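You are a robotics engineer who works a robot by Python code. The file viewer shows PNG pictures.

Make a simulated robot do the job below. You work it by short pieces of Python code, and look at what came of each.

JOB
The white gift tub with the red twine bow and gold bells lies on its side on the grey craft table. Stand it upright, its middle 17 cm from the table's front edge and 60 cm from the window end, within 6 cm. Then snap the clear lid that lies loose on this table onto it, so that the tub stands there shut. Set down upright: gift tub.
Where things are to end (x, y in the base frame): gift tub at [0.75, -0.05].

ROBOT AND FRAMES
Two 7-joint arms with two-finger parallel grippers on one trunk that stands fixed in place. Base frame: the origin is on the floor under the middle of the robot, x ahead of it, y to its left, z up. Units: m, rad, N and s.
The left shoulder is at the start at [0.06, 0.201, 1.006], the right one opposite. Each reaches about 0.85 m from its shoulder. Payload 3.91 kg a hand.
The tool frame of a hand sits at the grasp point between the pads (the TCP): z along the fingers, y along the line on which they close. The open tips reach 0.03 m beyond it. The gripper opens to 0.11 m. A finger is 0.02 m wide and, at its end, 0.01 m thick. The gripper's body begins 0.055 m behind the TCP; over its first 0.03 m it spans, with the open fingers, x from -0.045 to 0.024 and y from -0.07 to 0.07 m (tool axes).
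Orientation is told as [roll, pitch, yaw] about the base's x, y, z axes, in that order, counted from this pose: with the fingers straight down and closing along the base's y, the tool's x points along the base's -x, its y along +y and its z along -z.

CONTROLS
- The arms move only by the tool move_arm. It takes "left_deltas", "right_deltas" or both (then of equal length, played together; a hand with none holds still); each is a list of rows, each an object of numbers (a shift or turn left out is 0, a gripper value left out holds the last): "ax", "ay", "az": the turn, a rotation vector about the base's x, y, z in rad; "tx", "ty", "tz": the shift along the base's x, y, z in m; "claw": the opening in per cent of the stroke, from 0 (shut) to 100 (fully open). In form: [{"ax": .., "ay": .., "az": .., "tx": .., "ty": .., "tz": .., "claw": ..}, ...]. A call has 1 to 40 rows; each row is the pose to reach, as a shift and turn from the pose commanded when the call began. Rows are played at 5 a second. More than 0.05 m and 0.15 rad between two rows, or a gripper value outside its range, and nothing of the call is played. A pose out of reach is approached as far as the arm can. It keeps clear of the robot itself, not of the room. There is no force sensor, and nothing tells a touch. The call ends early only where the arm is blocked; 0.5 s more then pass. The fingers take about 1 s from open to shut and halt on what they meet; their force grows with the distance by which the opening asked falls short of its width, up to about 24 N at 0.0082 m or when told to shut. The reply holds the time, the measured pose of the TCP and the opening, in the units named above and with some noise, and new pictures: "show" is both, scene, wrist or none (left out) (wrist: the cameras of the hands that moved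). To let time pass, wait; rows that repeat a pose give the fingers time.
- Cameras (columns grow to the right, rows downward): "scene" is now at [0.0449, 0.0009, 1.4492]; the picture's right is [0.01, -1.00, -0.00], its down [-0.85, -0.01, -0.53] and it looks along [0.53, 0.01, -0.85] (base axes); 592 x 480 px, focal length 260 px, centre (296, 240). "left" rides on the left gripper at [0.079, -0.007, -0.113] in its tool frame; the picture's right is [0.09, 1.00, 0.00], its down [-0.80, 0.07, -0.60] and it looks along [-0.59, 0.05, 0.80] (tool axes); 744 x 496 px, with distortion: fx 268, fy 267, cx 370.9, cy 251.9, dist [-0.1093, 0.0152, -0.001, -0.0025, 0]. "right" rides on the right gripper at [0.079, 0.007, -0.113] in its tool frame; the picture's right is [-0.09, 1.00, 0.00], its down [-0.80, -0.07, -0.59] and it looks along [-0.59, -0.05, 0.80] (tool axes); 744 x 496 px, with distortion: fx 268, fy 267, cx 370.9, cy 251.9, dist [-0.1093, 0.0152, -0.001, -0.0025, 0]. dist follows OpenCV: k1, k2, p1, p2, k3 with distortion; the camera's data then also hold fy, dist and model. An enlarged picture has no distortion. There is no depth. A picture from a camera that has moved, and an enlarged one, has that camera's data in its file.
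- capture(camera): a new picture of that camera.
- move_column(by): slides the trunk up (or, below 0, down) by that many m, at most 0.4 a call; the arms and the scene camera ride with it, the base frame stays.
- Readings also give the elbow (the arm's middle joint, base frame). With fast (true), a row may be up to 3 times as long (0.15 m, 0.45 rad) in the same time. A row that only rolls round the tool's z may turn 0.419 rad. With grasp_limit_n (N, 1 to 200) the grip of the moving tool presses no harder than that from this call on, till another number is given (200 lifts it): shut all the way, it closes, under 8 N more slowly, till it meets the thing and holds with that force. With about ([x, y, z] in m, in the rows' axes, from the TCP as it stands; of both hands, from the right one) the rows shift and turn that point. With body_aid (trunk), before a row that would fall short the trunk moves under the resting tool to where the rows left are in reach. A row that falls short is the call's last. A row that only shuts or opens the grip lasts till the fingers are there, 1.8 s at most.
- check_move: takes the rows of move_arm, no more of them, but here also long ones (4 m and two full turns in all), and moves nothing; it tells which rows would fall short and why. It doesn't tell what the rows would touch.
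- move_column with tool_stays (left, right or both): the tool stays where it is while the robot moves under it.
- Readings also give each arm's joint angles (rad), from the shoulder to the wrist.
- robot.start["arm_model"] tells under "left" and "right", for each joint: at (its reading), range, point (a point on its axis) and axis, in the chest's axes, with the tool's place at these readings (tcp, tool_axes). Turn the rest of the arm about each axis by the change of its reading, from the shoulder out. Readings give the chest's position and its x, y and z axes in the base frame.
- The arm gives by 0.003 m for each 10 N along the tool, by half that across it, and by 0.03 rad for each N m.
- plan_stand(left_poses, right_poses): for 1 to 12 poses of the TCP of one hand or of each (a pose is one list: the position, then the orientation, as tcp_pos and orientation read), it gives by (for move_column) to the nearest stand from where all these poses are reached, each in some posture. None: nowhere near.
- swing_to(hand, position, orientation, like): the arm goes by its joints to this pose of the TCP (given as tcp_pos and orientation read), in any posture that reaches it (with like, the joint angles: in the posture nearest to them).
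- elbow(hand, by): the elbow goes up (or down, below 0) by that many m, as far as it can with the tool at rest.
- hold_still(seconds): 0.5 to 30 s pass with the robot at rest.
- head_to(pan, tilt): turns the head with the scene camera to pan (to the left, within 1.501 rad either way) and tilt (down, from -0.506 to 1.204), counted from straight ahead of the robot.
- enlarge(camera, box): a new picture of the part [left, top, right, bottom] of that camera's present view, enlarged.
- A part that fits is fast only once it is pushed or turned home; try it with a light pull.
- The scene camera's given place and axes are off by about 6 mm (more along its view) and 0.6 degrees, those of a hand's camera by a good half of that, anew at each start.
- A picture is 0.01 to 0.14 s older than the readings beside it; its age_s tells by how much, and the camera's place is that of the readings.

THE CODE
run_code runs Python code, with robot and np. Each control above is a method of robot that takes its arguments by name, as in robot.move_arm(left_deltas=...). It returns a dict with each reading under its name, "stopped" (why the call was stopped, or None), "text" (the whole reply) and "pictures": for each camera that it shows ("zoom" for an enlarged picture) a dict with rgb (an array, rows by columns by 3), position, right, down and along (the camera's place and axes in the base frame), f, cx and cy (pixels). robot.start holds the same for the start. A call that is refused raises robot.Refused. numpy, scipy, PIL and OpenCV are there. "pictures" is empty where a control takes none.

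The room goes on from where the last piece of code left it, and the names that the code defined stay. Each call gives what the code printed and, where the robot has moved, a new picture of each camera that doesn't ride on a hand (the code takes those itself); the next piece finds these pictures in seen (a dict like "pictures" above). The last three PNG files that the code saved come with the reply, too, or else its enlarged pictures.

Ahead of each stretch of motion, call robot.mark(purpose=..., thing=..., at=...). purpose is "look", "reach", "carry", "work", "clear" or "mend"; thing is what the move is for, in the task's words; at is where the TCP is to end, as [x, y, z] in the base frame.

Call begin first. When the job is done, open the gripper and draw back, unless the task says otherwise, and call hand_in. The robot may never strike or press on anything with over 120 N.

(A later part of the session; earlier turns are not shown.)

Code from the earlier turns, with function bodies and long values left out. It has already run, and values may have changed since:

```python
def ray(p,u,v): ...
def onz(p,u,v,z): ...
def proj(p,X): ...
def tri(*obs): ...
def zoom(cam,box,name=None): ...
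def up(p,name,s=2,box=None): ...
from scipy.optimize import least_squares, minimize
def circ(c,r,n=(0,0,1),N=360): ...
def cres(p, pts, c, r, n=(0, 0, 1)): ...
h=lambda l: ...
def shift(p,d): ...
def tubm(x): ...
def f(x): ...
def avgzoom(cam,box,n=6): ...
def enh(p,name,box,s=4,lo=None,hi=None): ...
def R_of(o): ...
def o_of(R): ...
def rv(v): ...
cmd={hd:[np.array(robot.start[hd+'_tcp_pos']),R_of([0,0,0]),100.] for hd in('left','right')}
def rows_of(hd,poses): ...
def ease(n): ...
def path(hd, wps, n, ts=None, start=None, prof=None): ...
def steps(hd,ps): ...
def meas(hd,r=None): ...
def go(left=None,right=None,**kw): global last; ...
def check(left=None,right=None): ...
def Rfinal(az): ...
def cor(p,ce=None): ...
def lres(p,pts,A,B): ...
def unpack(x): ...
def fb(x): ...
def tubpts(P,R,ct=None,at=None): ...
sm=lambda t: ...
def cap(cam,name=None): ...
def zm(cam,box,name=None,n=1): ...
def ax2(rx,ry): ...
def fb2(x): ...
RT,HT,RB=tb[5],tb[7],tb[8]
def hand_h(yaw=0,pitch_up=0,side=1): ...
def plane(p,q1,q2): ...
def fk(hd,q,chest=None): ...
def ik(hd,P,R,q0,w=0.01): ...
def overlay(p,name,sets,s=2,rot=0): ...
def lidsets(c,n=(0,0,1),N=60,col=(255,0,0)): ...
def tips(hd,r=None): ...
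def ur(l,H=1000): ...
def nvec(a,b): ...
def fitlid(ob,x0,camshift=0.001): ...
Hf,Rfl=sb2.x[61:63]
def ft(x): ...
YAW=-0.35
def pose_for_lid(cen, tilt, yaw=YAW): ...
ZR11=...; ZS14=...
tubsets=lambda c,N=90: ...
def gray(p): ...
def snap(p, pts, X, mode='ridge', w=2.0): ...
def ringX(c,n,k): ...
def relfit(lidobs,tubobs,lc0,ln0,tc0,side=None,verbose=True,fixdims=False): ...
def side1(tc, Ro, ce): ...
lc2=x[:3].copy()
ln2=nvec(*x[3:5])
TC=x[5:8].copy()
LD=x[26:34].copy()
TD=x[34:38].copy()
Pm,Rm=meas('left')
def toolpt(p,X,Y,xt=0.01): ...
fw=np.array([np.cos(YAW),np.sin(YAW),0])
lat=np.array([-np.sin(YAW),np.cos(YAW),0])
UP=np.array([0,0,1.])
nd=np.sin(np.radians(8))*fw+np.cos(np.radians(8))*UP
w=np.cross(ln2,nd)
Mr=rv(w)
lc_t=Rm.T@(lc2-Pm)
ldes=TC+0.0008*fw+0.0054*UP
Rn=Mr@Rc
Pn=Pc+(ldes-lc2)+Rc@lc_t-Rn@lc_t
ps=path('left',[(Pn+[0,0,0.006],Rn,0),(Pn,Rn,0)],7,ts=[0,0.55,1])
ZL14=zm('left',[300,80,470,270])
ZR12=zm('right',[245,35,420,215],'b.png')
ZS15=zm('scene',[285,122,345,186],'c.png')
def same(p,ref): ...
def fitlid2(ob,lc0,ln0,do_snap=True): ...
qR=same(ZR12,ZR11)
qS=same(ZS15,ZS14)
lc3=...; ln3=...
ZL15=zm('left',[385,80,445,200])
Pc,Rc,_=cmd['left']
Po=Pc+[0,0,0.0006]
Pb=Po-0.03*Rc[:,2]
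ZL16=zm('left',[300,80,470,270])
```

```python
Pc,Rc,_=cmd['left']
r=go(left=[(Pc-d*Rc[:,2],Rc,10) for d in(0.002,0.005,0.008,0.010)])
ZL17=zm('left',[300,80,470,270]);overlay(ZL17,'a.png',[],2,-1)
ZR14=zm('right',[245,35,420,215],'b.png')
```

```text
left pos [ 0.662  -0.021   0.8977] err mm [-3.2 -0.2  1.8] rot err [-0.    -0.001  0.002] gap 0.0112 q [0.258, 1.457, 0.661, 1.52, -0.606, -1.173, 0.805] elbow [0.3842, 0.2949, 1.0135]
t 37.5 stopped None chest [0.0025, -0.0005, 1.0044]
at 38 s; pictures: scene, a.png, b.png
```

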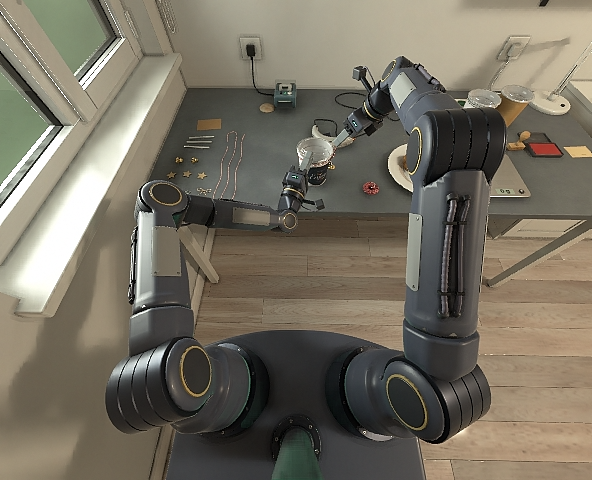

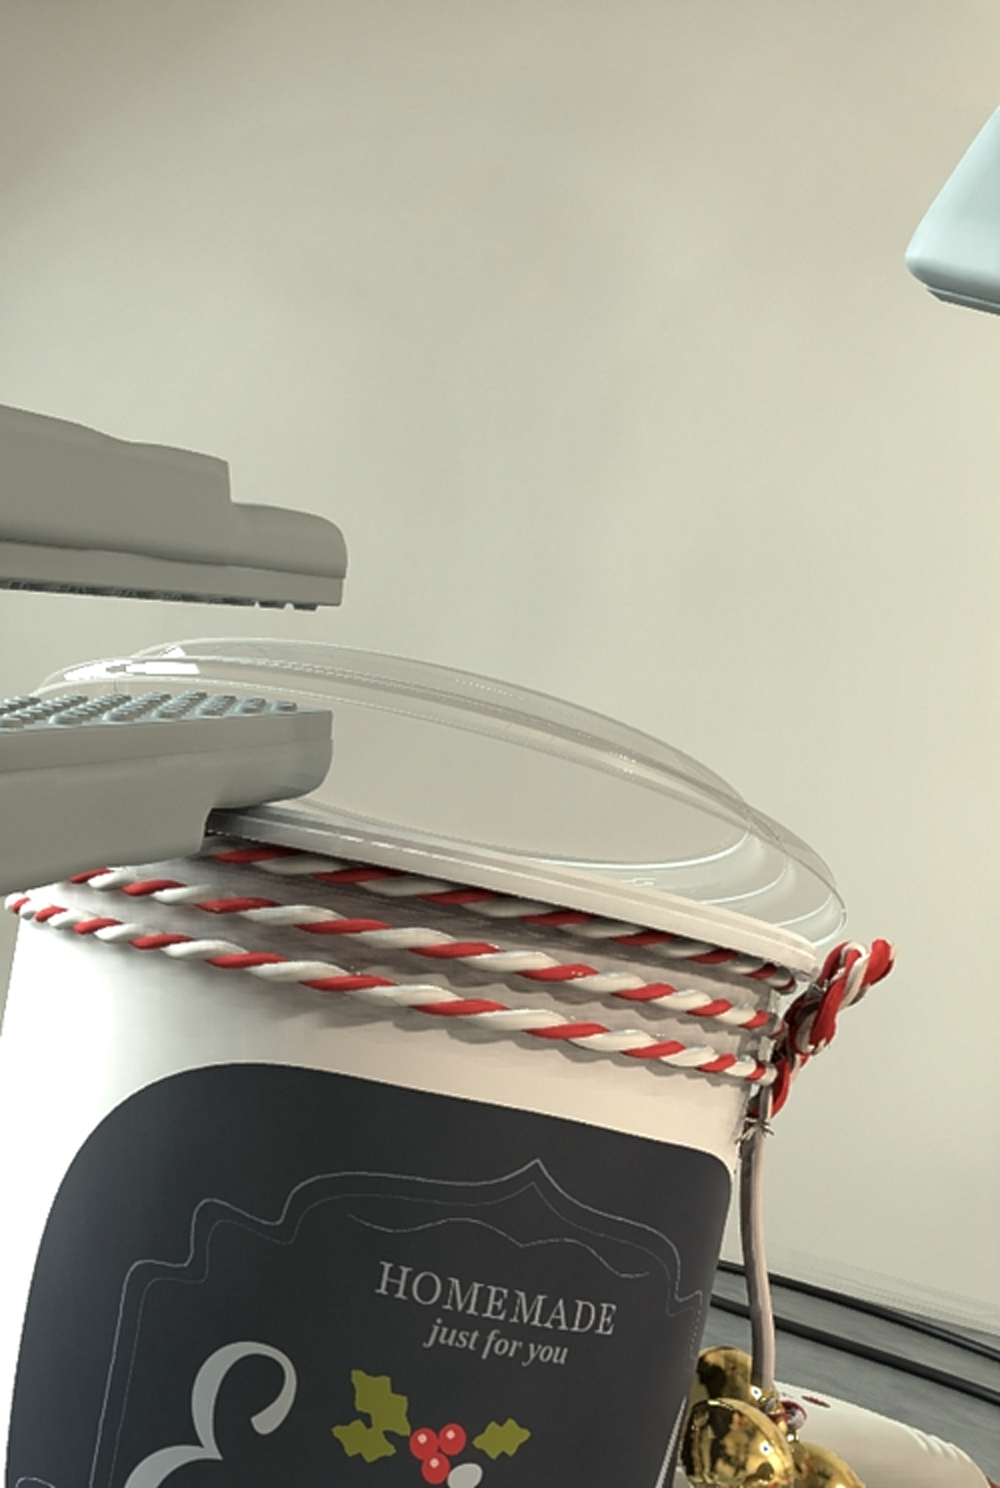

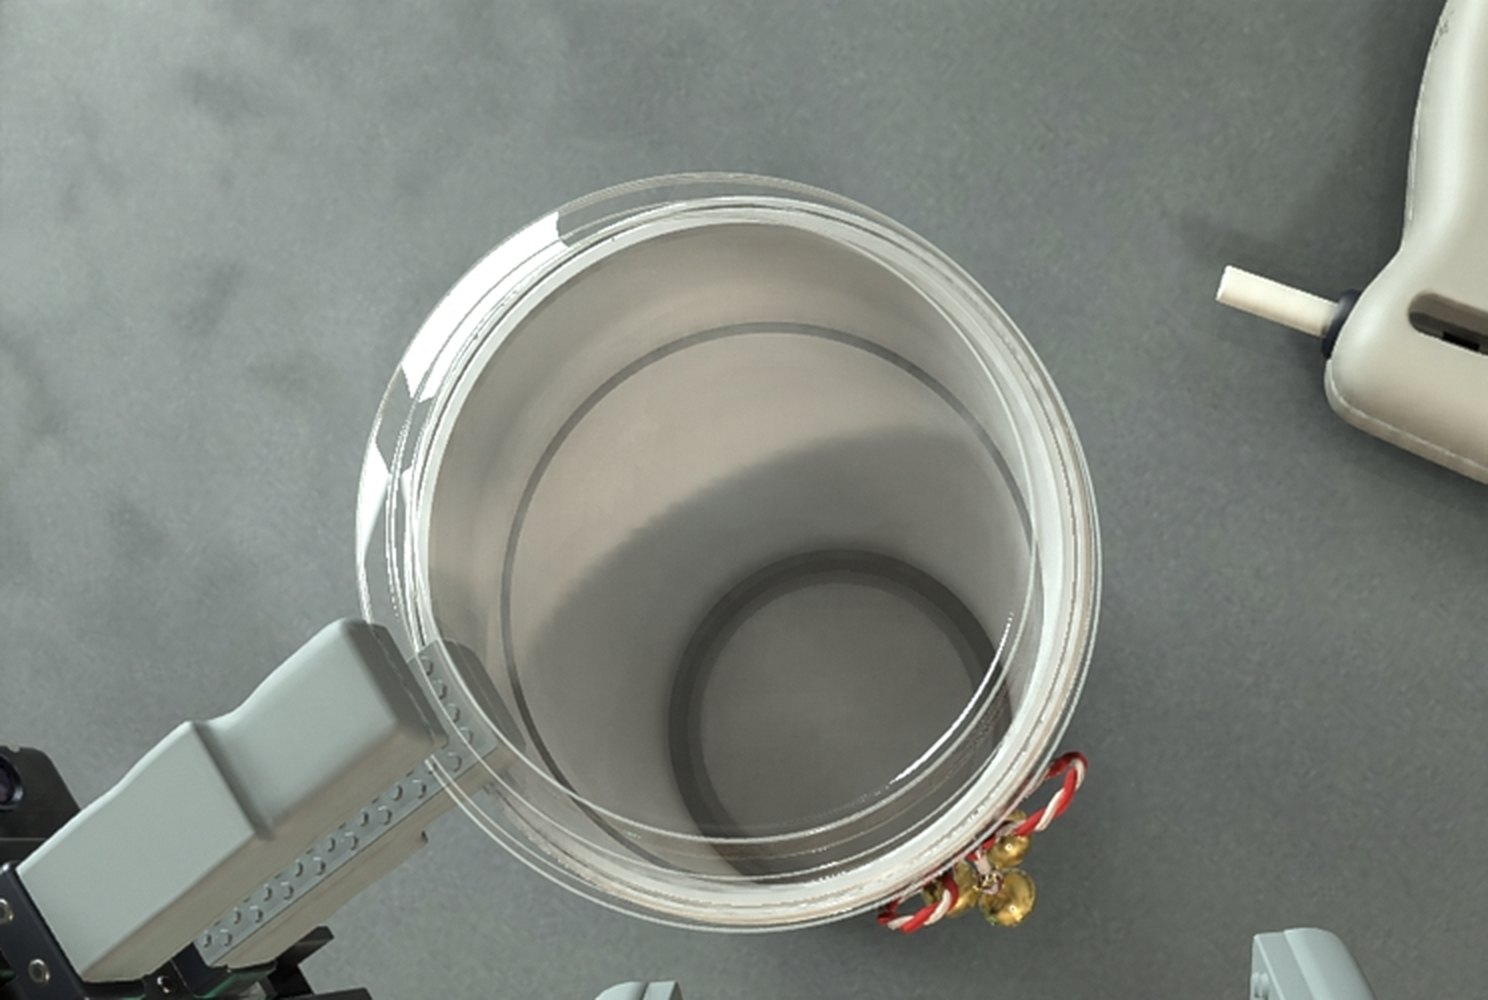

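```python
Pc,Rc,_=cmd['left']
r=go(left=[(Pc-d*Rc[:,2]+[0,0,min(d*0.1,0.0008)],Rc,10) for d in(0.003,0.007,0.011,0.015,0.020,0.026,0.030)])
ZL18=zm('left',[300,70,470,260]);overlay(ZL18,'a.png',[],2,-1)
ZR15=zm('right',[245,35,420,215],'b.png')
ZS16=zm('scene',[285,122,345,186],'c.png')
```

```text
left pos [ 0.6363 -0.0101  0.8902] err mm [-1.9  0.5  1.5] rot err [-0.    -0.001  0.002] gap 0.0109 q [0.3, 1.449, 0.644, 1.625, -0.625, -1.244, 0.78] elbow [0.3797, 0.3101, 1.0126]
t 39.4 stopped None chest [0.0023, -0.0005, 1.0044]
at 40 s; pictures: scene, a.png, b.png, c.png
```

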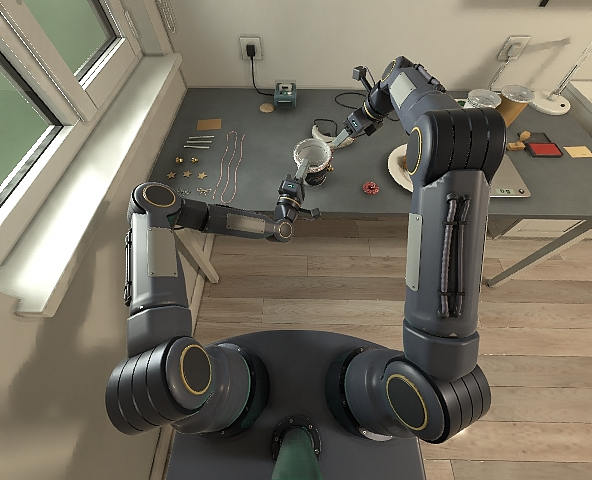

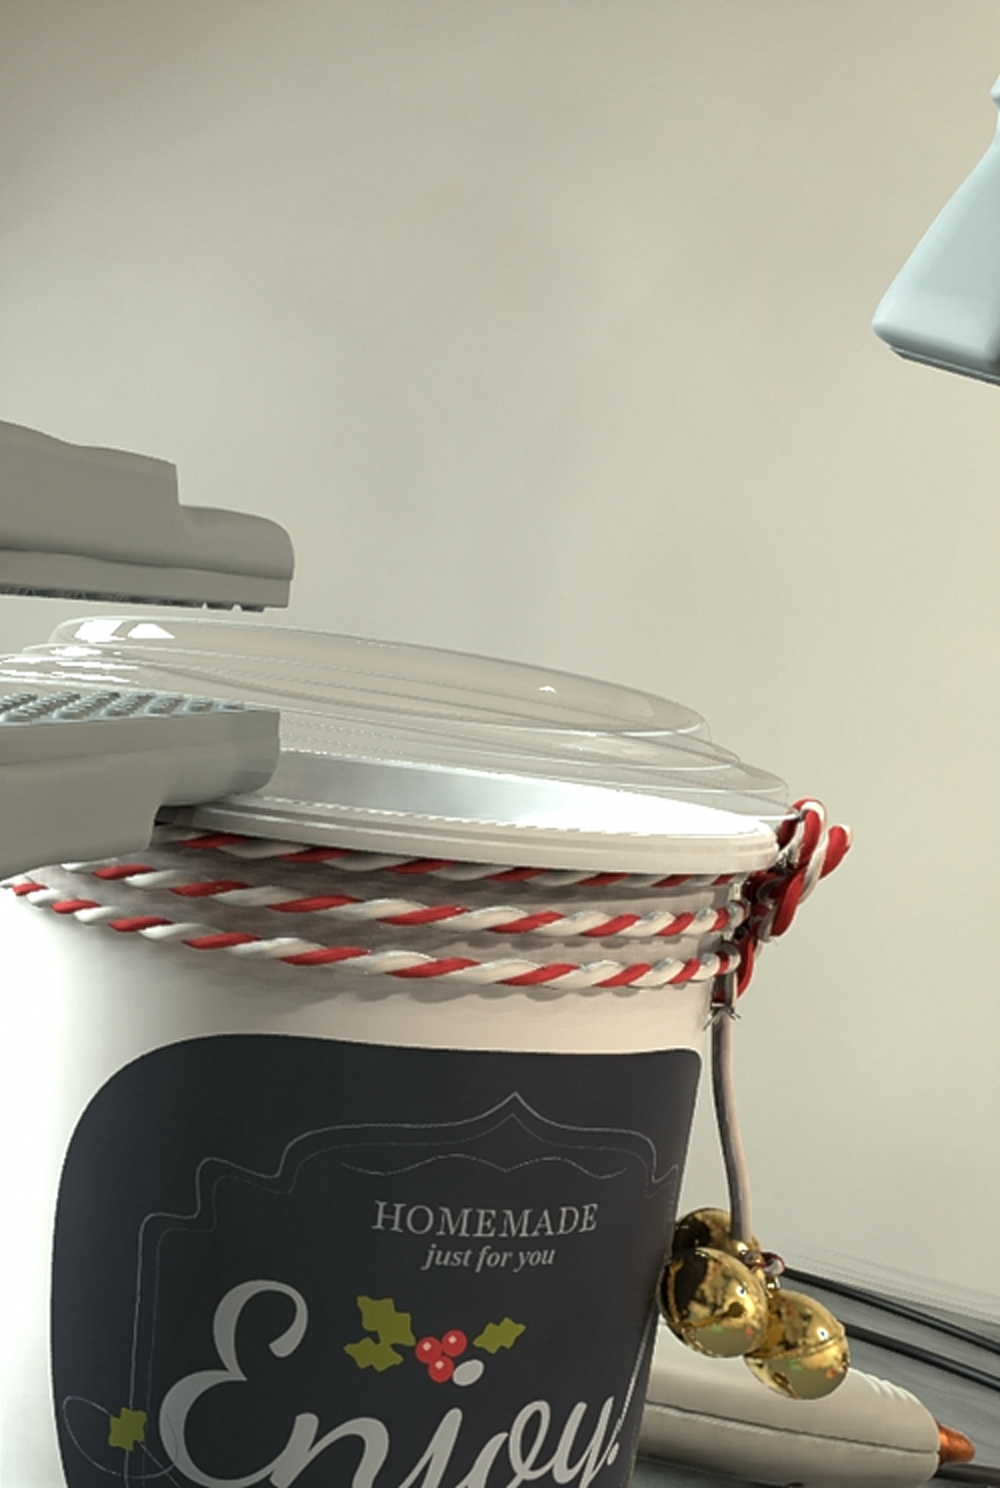

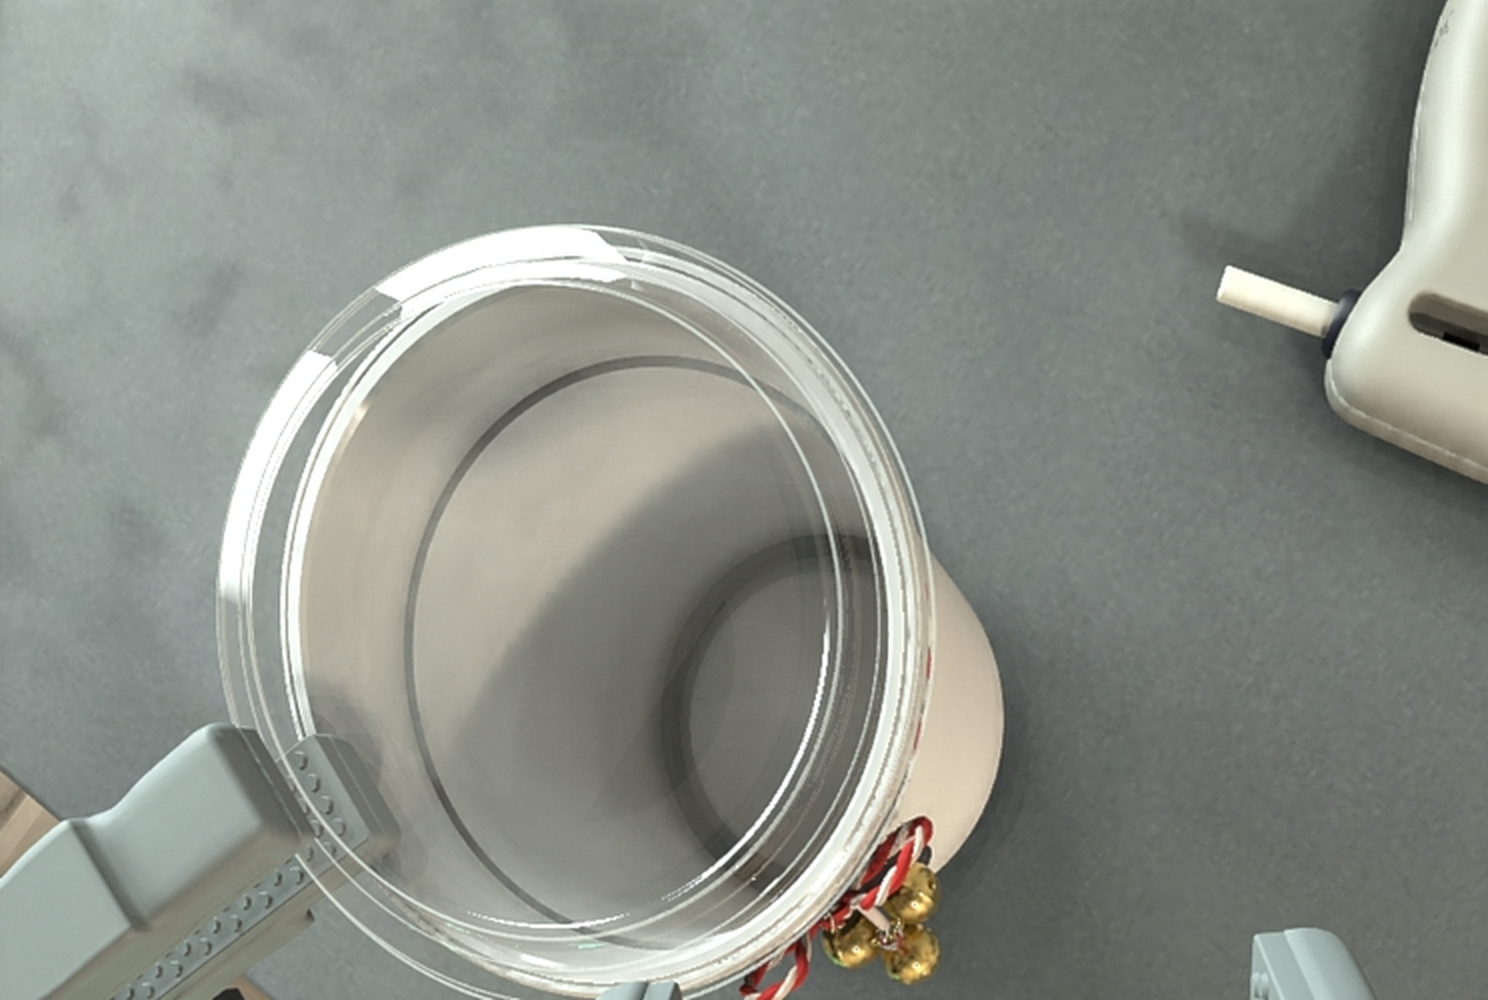

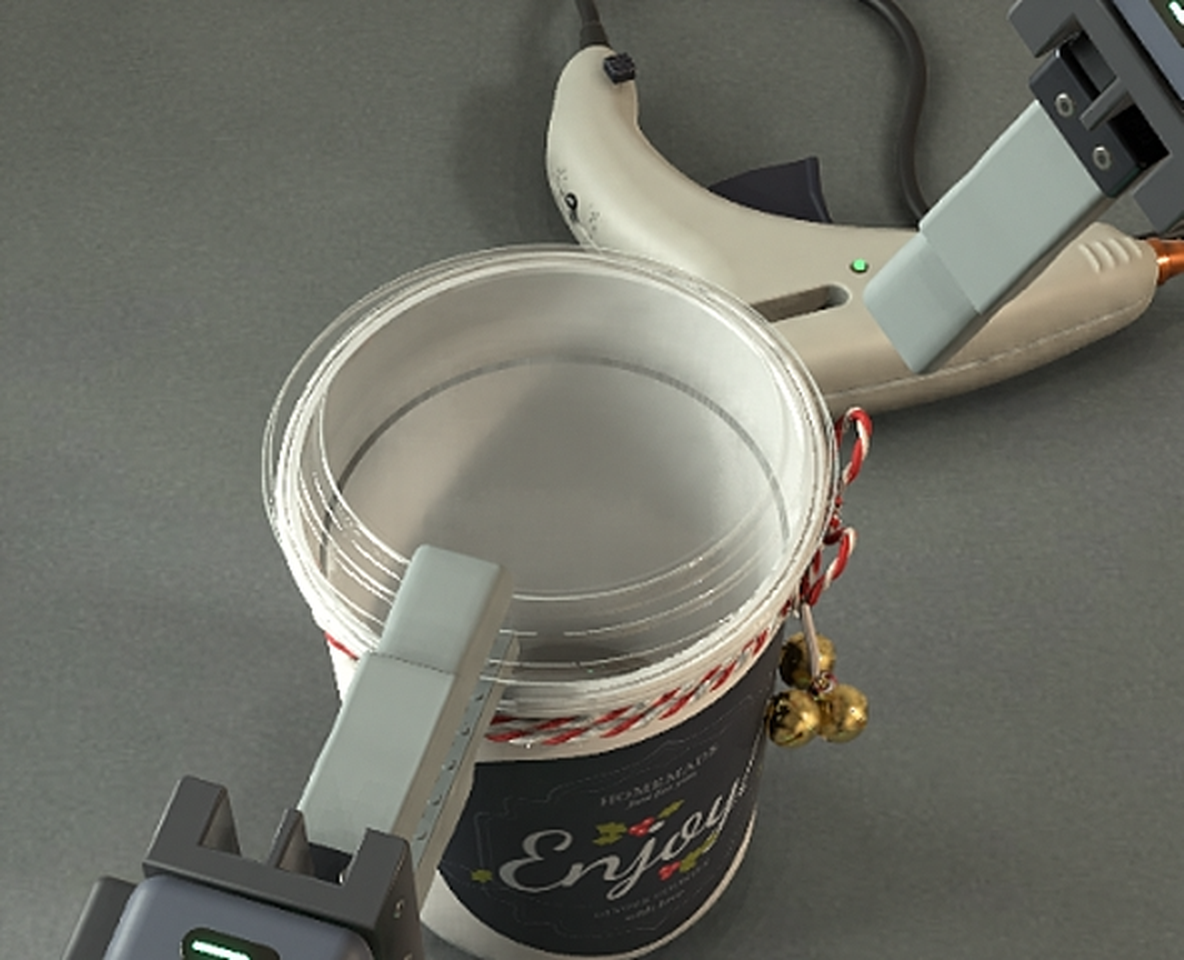

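```python
ZR16=zm('right',[245,60,400,225],'b.png');qR=same(ZR15,ZR11);qS=same(ZS16,ZS14)
def fittub(ob,c0,a0):
    def f(x):
        n=nvec(*x[3:5]);r=[]
        for p,d in ob:
            q=cor(p)
            for k,pts in d.items():
                dz,rr_={'out':(0.0035,TD[0]),'in':(0,TD[1]),'ring':(TD[2],TD[3]),'flo':(Hf,Rfl),'base':(HT-0.001,RB)}[k]
                r+=list(cres(q,pts,x[:3]-n*dz,rr_,n))
        return np.array(r)
    s=least_squares(f,np.r_[c0,a0],x_scale=0.001,loss='soft_l1');c=s.x[:3];n=nvec(*s.x[3:5])
    print('tub rim',c.round(4),'d fw,lat,up',((c-TC)@np.stack([fw,lat,UP],1)*1e3).round(1),'n fw,lat',round(n@fw,3),round(n@lat,3),'base',(c-n*HT).round(4),s.fun.round(1));return c,n
tc4,tn4=fittub([(qR,{'ring':h([(660,360),(408,650),(500,421),(480,848),(570,922),(440,500)]),'flo':h([(660,715),(830,534),(715,590),(700,830)]),'in':h([(300,640),(350,430),(550,288)])}),
 (qS,{'ring':h([(560,357),(400,407),(720,410),(350,466)]),'base':h([(700,925),(740,880),(450,938)])})],TC-0.03*fw,[-0.2,0.08])
lc4,ln4=fitlid2([(qR,{'A':h([(400,957),(340,903),(880,440),(780,308)]),'B':h([(570,225),(218,620),(400,938)]),'C':h([(878,640),(400,918)]),'D':h([(838,630),(760,390),(570,938),(400,872),(800,790)])}),
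 (qS,{'A':h([(262,470),(570,682),(700,655),(838,470)]),'B':h([(570,663)]),'C':h([(570,634)]),'D':h([(560,600),(550,244),(322,440),(700,570)])})],TC-0.03*fw+0.012*UP,nvec(-0.1,0.03))
print('lid rel tub',((lc4-tc4)@np.stack([np.cross(lat,tn4),lat,tn4],1)*1e3).round(1))
Pm,Rm=meas('left');X=(circ(lc4,0.0605,ln4)-Pm)@Rm;print('near A in tool',X[np.argmin(X[:,2])]);X=(circ(tc4,0.0565,tn4)-Pm)@Rm;print('near rim in tool',X[np.argmin(X[:,2])])
def tubsets2(c,n,N=90): return [(circ(c-n*0.0035,TD[0],n,N),(0,0,255)),(circ(c-n*TD[2],TD[3],n,N),(0,160,255)),(circ(c-n*Hf,Rfl,n,N),(0,160,255))]
overlay(qR,'a.png',lidsets(lc4,ln4,90)+tubsets2(tc4,tn4))
ZL19=zm('left',[345,175,425,270]);overlay(ZL19,'c.png',[],2,-1)
```

```text
tub rim [ 0.7103 -0.0366  0.8925] d fw,lat,up [-31.8   1.3   6.6] n fw,lat -0.225 0.013 base [ 0.7363 -0.0478  0.7699] [ 0.1 -0.7 -1.2  1.   0.1 -1.8 -2.4 -0.3  0.8  1.2  0.1  2.8  4.9 -0.6 -2.9  0.1 -1.1 -2.4 -3.  -0.1]
lid-tub mm fw,lat,up -32.6 1.28 8.86 n fw,lat -0.095 -0.015 [-0.2  0.1  5.9  3.9  0.2  0.6  4.1  0.2 -0.9  0.3 -0.3 -0.3  8.3  0.1  0.6  0.8 -1.2  0.7  0.7  0.8  0.4 -5.3 -0.5 -3.8]
lid rel tub [-0.3 -0.1  2.4]
near A in tool [-0.00050418  0.00586538  0.01655174]
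near rim in tool [-0.00096968  0.01630534  0.01988256]
at 40 s; pictures: b.png, a.png, c.png
```

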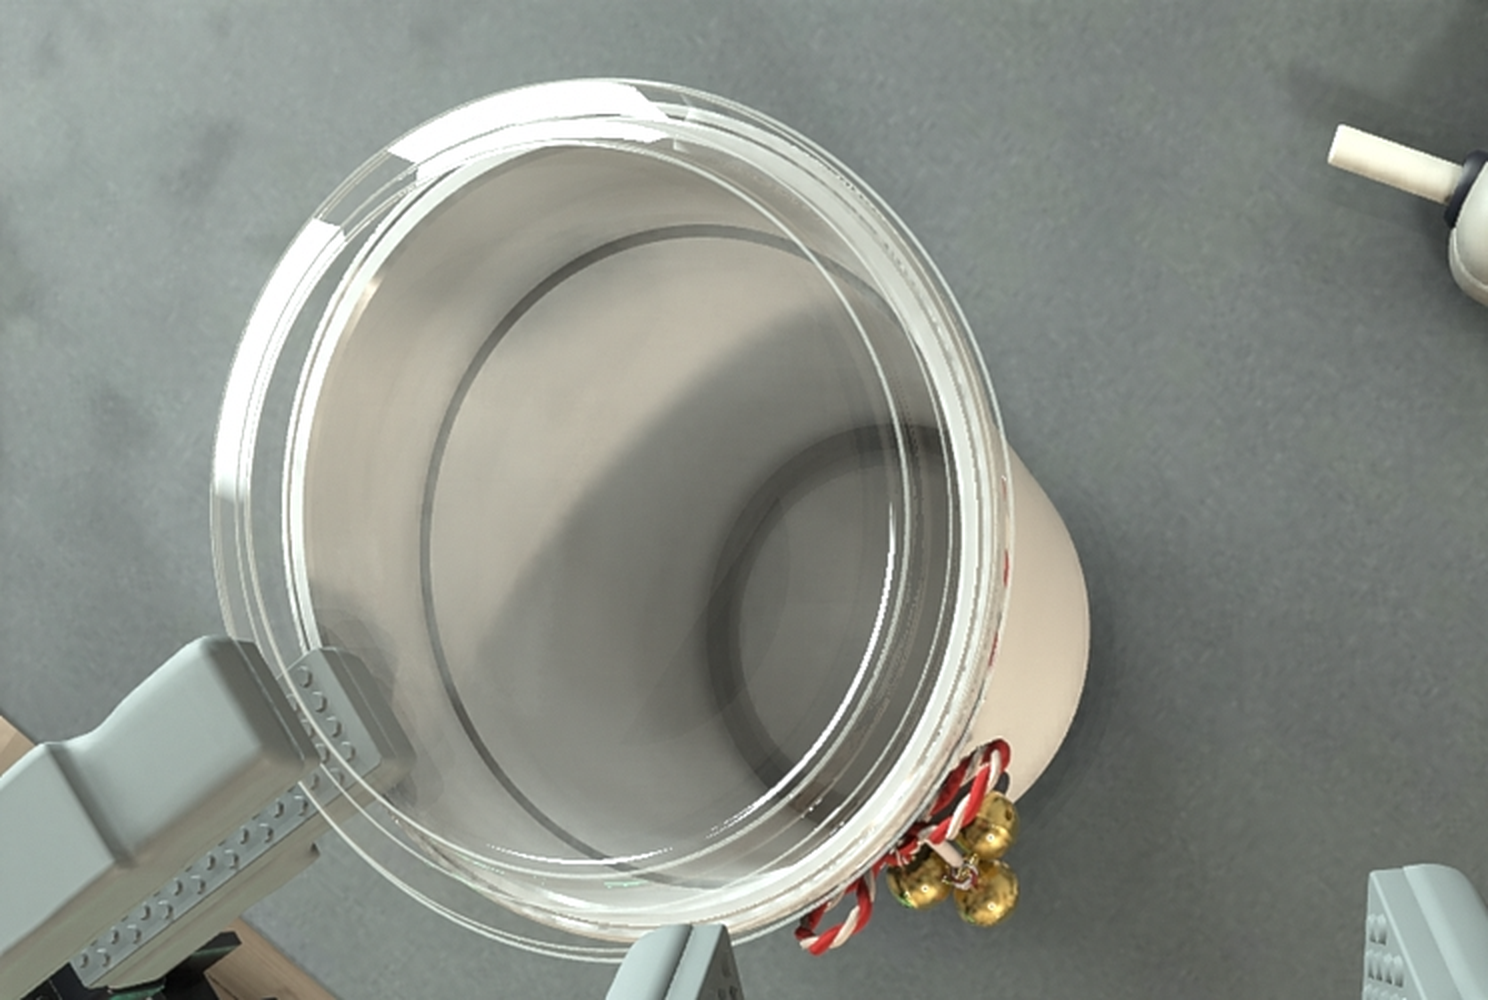

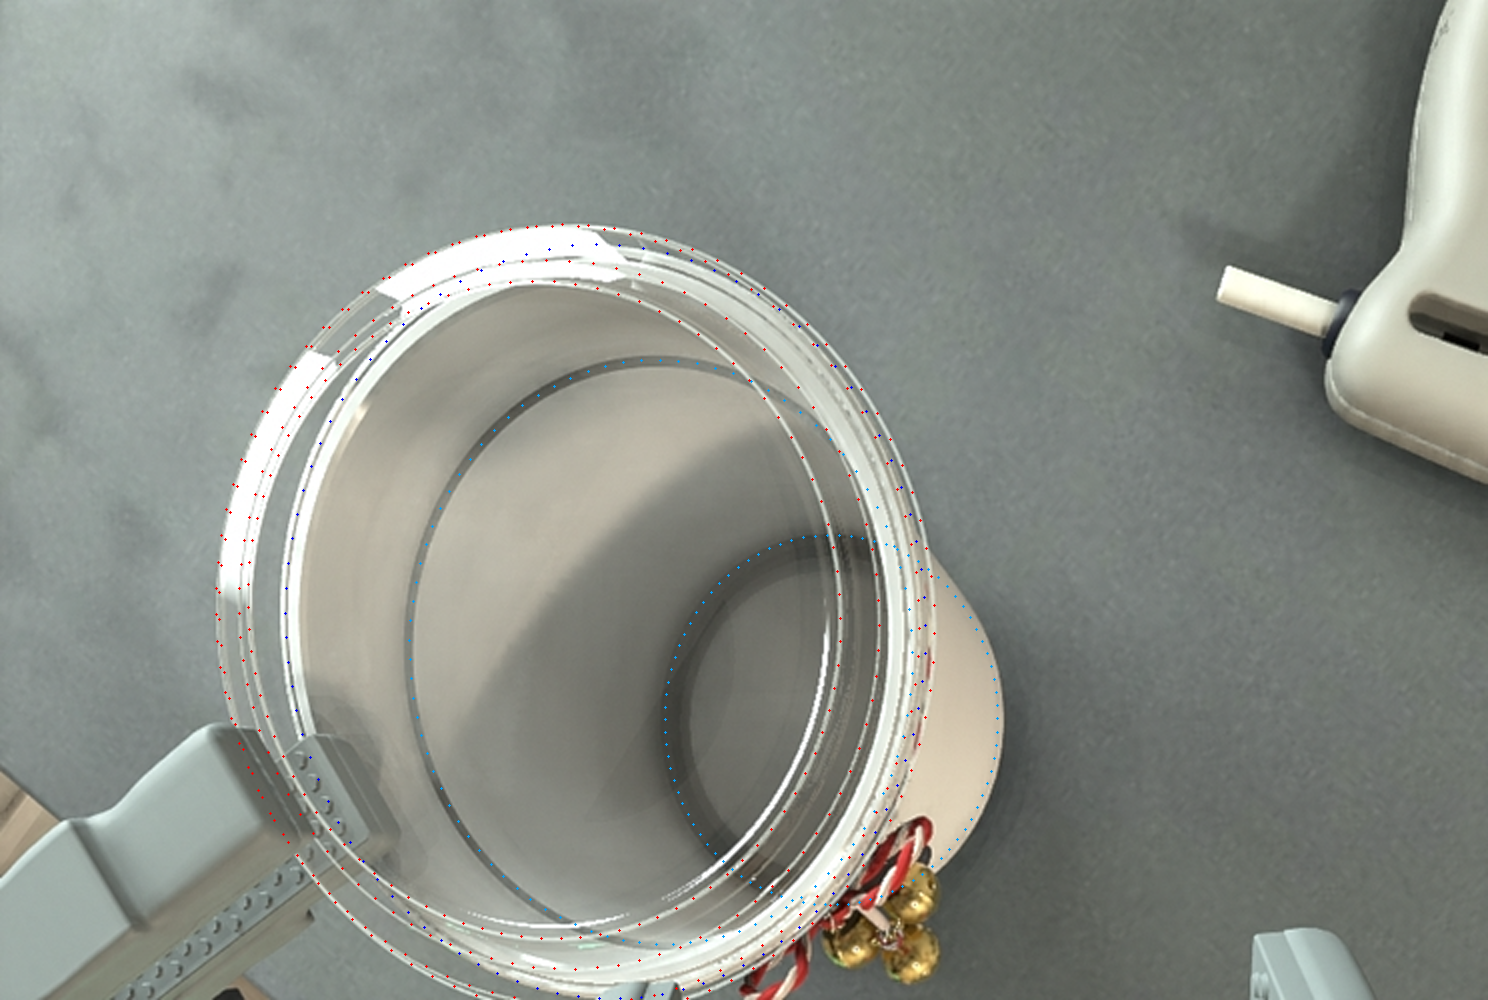

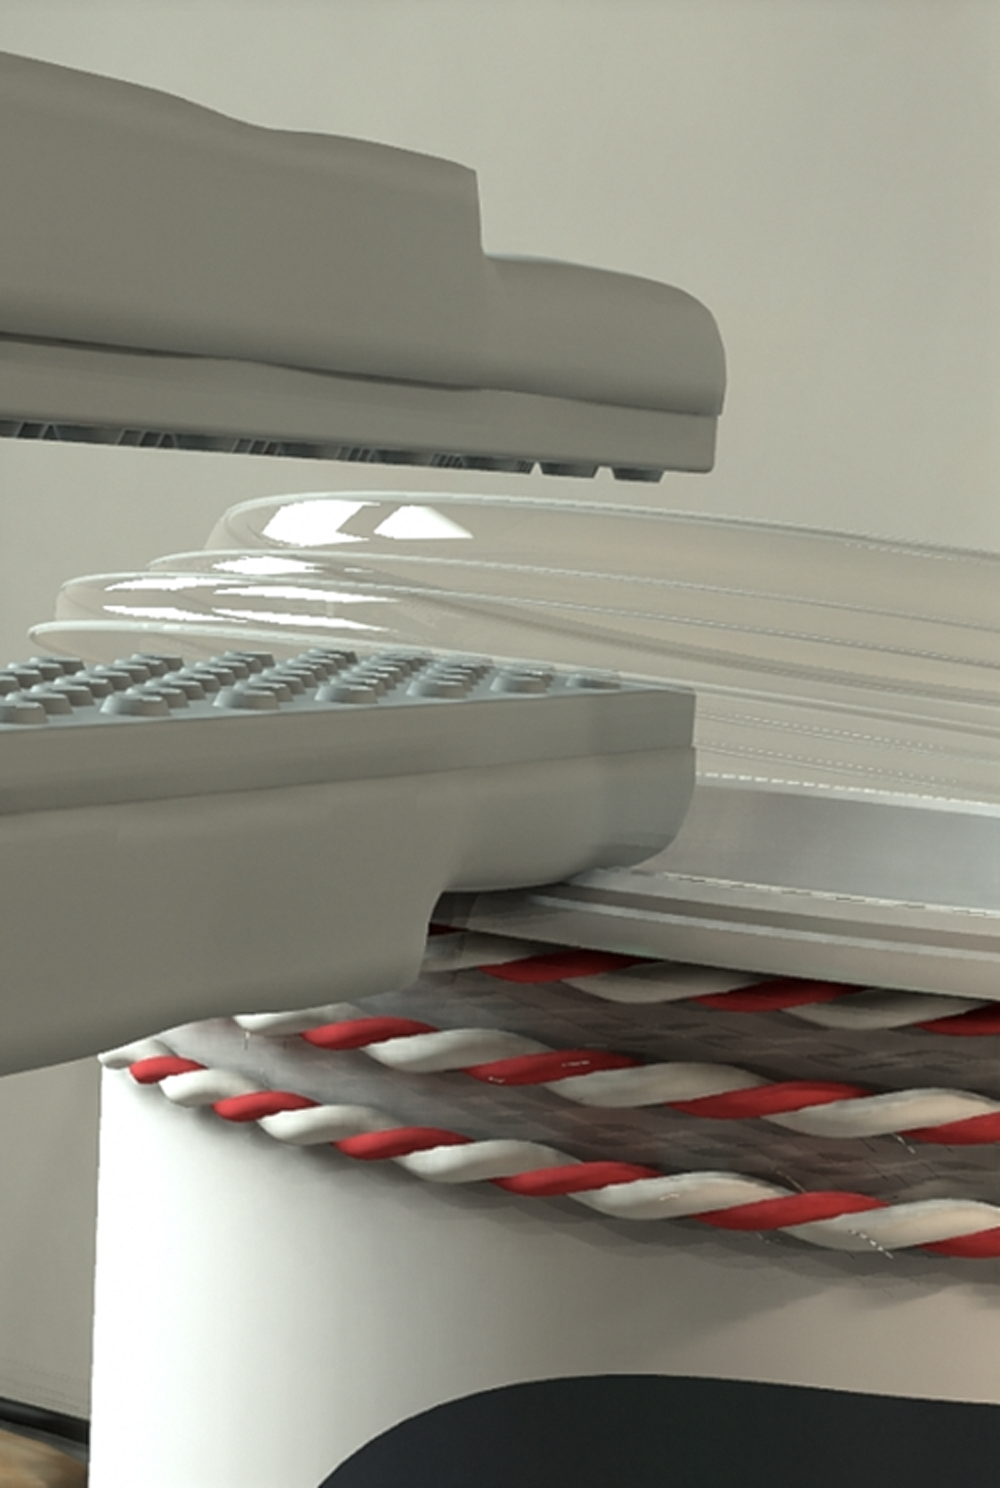

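```python
Pc,Rc,_=cmd['left'];Pm,Rm=meas('left')
Bc=circ(tc4-tn4*HT,RB-0.001,tn4);piv=Bc[np.argmin(Bc[:,2])];print(piv)
w=np.cross(tn4,UP);w=w/np.linalg.norm(w)*np.arccos(tn4[2])
ps=[]
for k in ease(10):
    Mr=rv(w*k);ps.append((piv+Mr@(Pm-piv)+(Pc-Pm)+UP*0.0022*np.clip((k-0.1)/0.8,0,1),Mr@Rc,10))
print(ps[-1][0],ps[-1][1][:,2],steps('left',ps))
robot.mark(purpose='mend',thing='gift tub',at=[float(v) for v in ps[-1][0]])
r=go(left=ps)
ZL20=zm('left',[300,70,470,260]);overlay(ZL20,'a.png',[],2,-1)
ZR17=zm('right',[245,35,420,215],'b.png')
ZS17=zm('scene',[285,122,345,186],'c.png')
```

```text
[ 0.69661261 -0.03063088  0.75990491]
[ 0.66658249 -0.02285437  0.90186651] [ 0.93382934 -0.35526717  0.0418091 ] (np.float64(0.005246996665073709), 0.0350707989319718)
left pos [ 0.664  -0.0228  0.9017] err mm [-2.6  0.1 -0.2] rot err [0.001 0.002 0.004] gap 0.0111 q [0.234, 1.328, 0.686, 1.604, -0.305, -1.004, 0.677] elbow [0.3794, 0.299, 1.0552]
t 42.3 stopped None chest [0.0025, -0.0005, 1.0044]
at 42 s; pictures: scene, a.png, b.png, c.png
```

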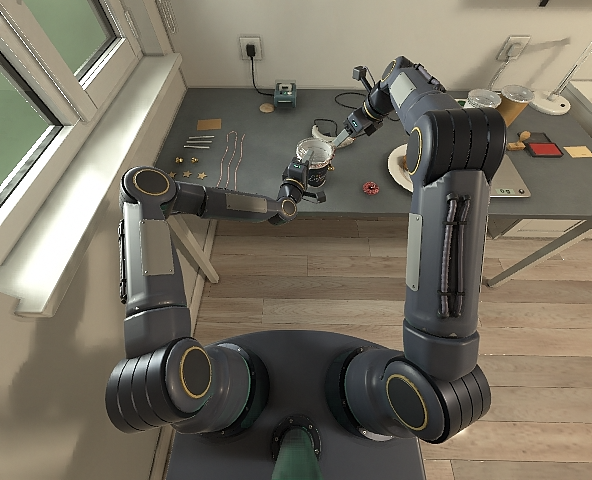

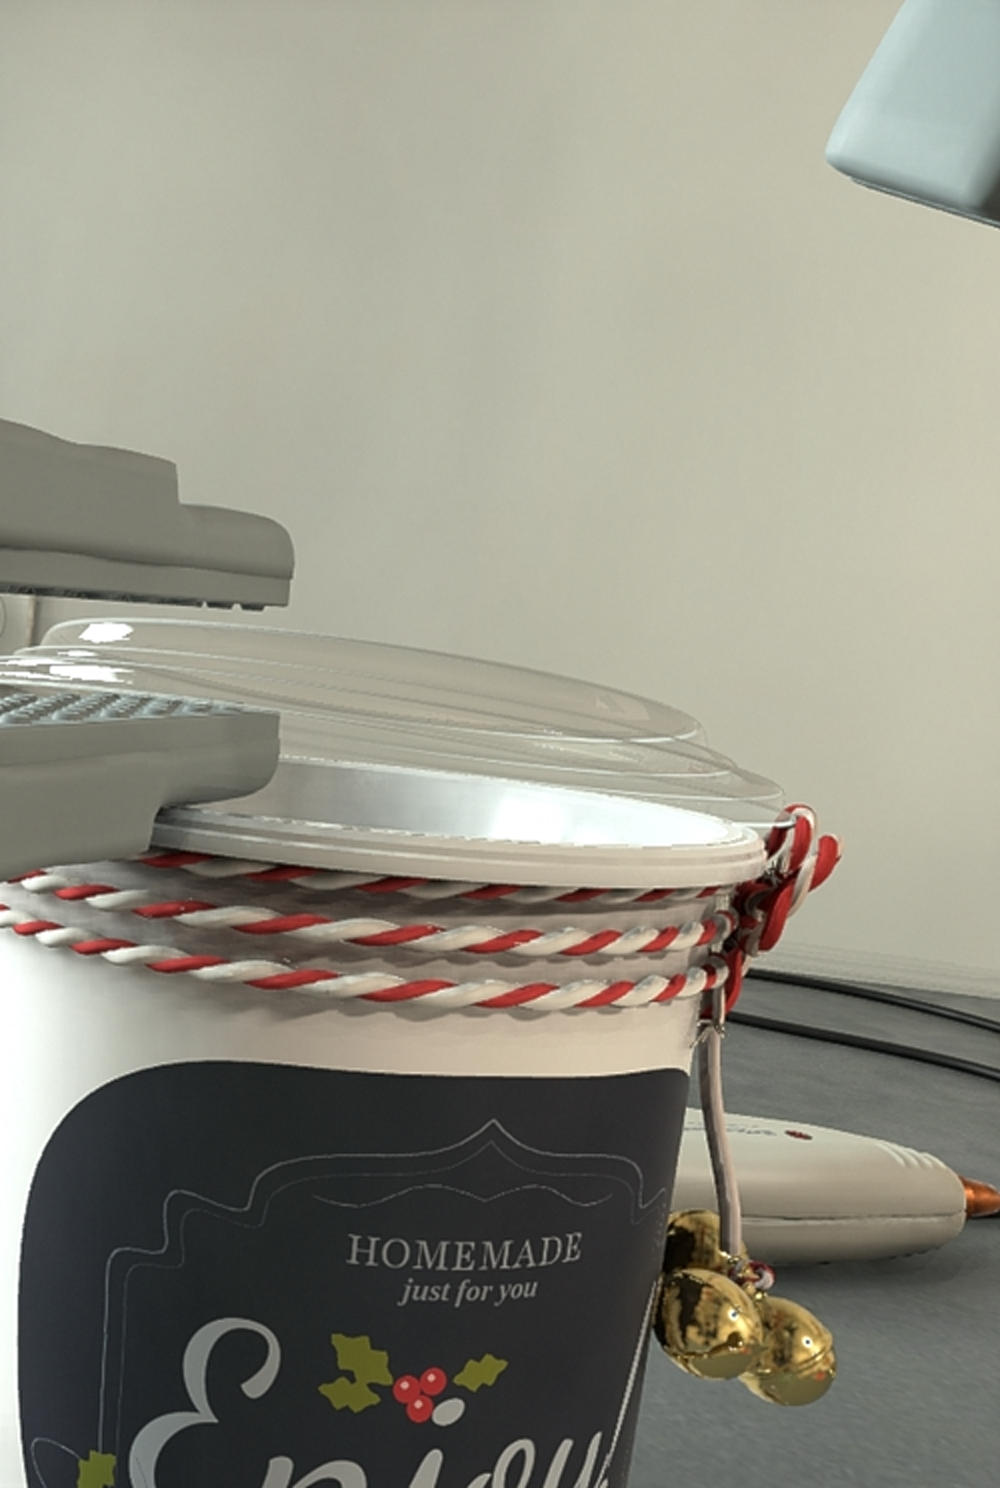

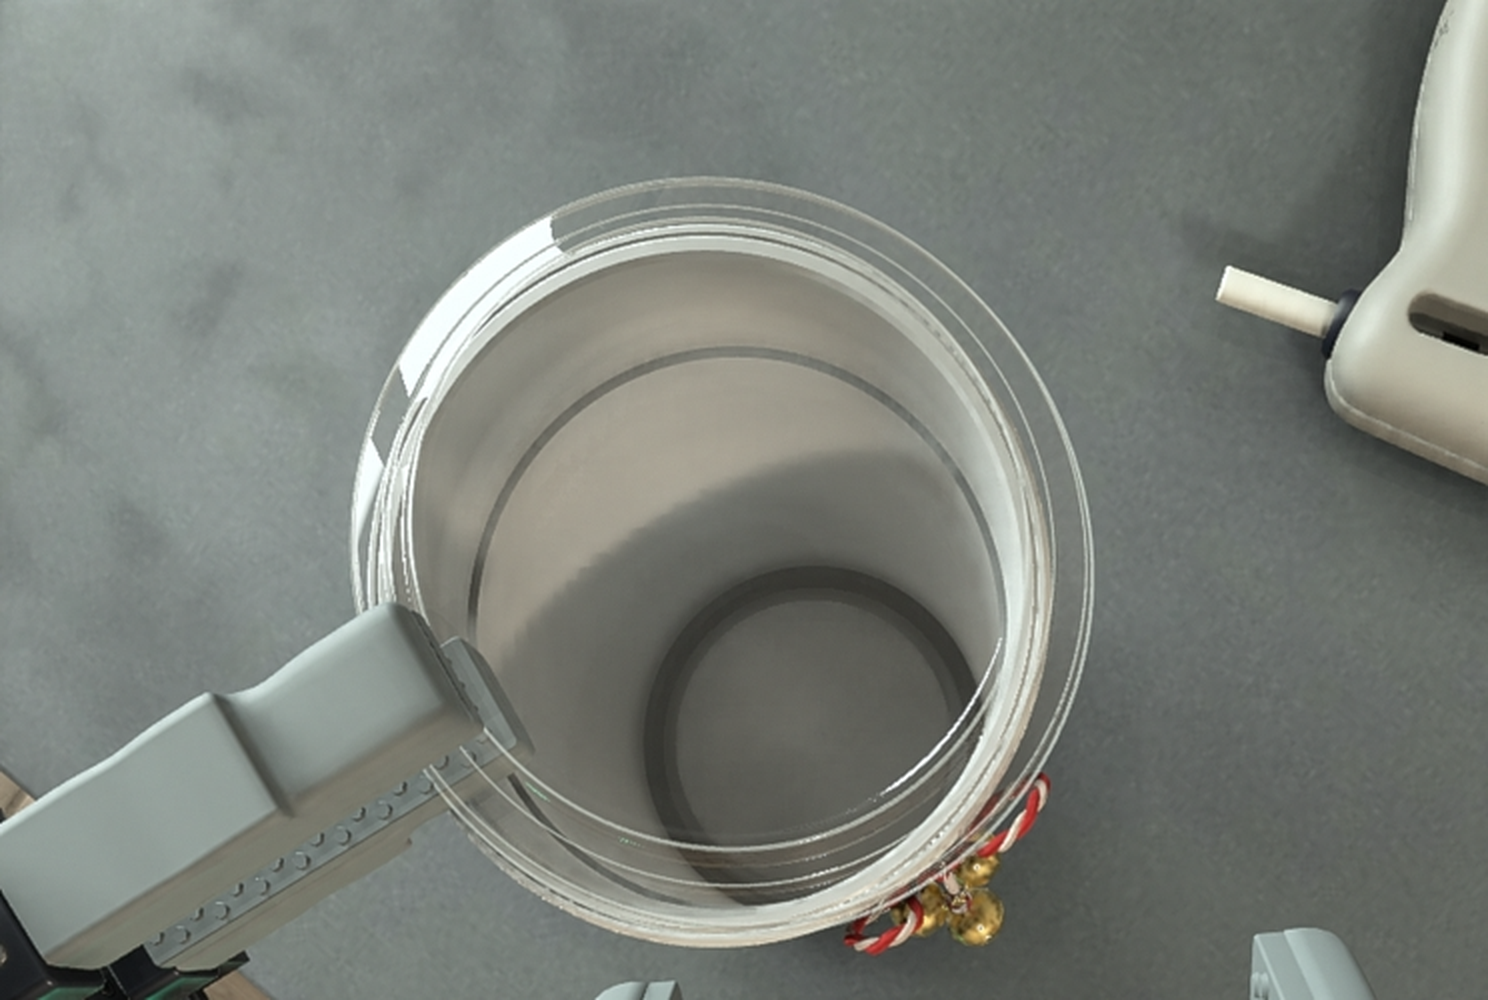

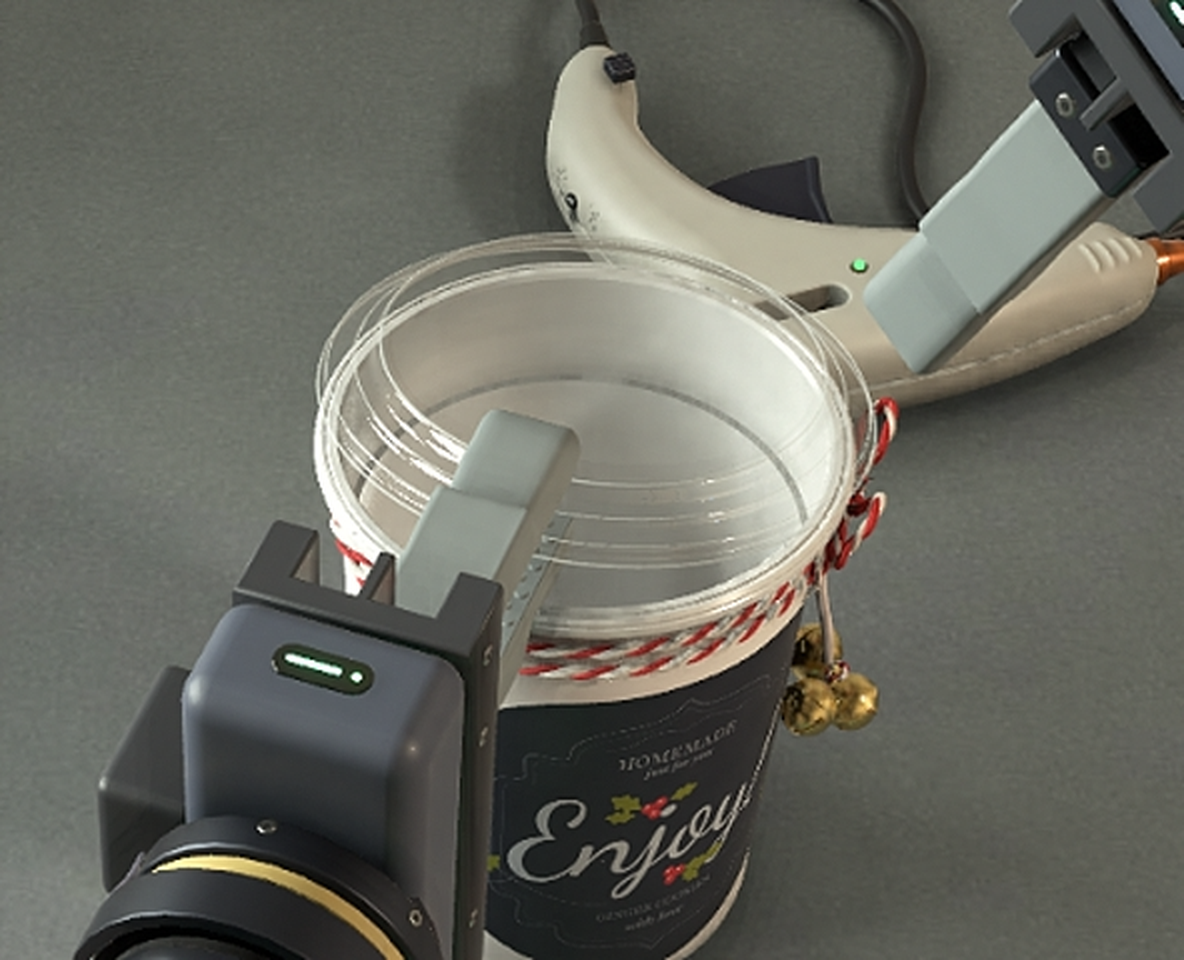

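```python
qR=same(ZR17,ZR11);qS=same(ZS17,ZS14)
tc5,tn5=fittub([(qR,{'ring':h([(740,351),(474,600),(560,425),(900,407),(560,837),(990,540)]),'flo':h([(644,745),(815,565),(700,615),(930,615),(690,865)]),'in':h([(720,251),(413,560),(500,342),(860,285),(750,905)]),'out':h([(750,948),(1054,560)])}),
 (qS,{'ring':h([(580,378),(450,404),(720,406)]),'base':h([(700,945),(740,895)]),'out':h([(314,450),(580,261)]),'in':h([(580,278),(620,605),(750,570)])})],TC-0.008*fw,[0,0])
lc5,ln5=fitlid2([(qR,{'A':h([(1094,570),(1050,760),(500,865),(600,921)]),'B':h([(1084,560),(710,178),(880,222),(1020,365),(352,540)]),'C':h([(730,886),(715,205),(600,860)]),'D':h([(730,848),(600,822),(520,770)])}),
 (qS,{'A':h([(316,390),(620,565),(750,545),(877,420)]),'B':h([(620,549)]),'C':h([(620,518)]),'D':h([(620,484),(580,234),(370,350)])})],TC-0.004*fw+0.006*UP,nvec(0.13,-0.05))
print('lid rel tub',((lc5-tc5)@np.stack([fw,lat,UP],1)*1e3).round(1))
Pm,Rm=meas('left');X=(circ(lc5,0.0605,ln5)-Pm)@Rm;print('near A in tool',X[np.argmin(X[:,2])]);X=(circ(tc5,0.0565,tn5)-Pm)@Rm;print('near rim in tool',X[np.argmin(X[:,2])])
overlay(qR,'a.png',lidsets(lc5,ln5,90)+tubsets2(tc5,tn5))
ZL21=zm('left',[345,175,425,270]);overlay(ZL21,'c.png',[],2,-1)
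```

```text
tub rim [ 0.7309 -0.0457  0.8856] d fw,lat,up [-9.3 -0.2 -0.3] n fw,lat 0.002 0.002 base [ 0.7305 -0.0459  0.7598] [-0.4 -1.3  0.1 -0.8 -1.3  0.3 -0.9 -0.7  0.8  0.5 -1.6 -0.6  7.9  2.5 -4.   2.7 -1.1  0.3  0.1  0.2 -3.2  0.8 -0.8 -1.  -3.7  3.2 -1.6 -1.5]
lid-tub mm fw,lat,up -3.98 -0.15 3.52 n fw,lat 0.132 -0.005 [-0.  -4.4 -4.5 -5.6 -0.7 -0.5 -0.2  4.6  1.  -0.  -0.7  0.3 -0.4  0.2  0.6  0.2  0.2  3.2  1.6 -0.1  0.1 -0.8  0.3 -3.7]
lid rel tub [5.3 0.  3.8]
near A in tool [-0.0022923   0.00496742  0.01582007]
near rim in tool [-0.00221308  0.01659735  0.01351156]
at 42 s; pictures: a.png, c.png
```

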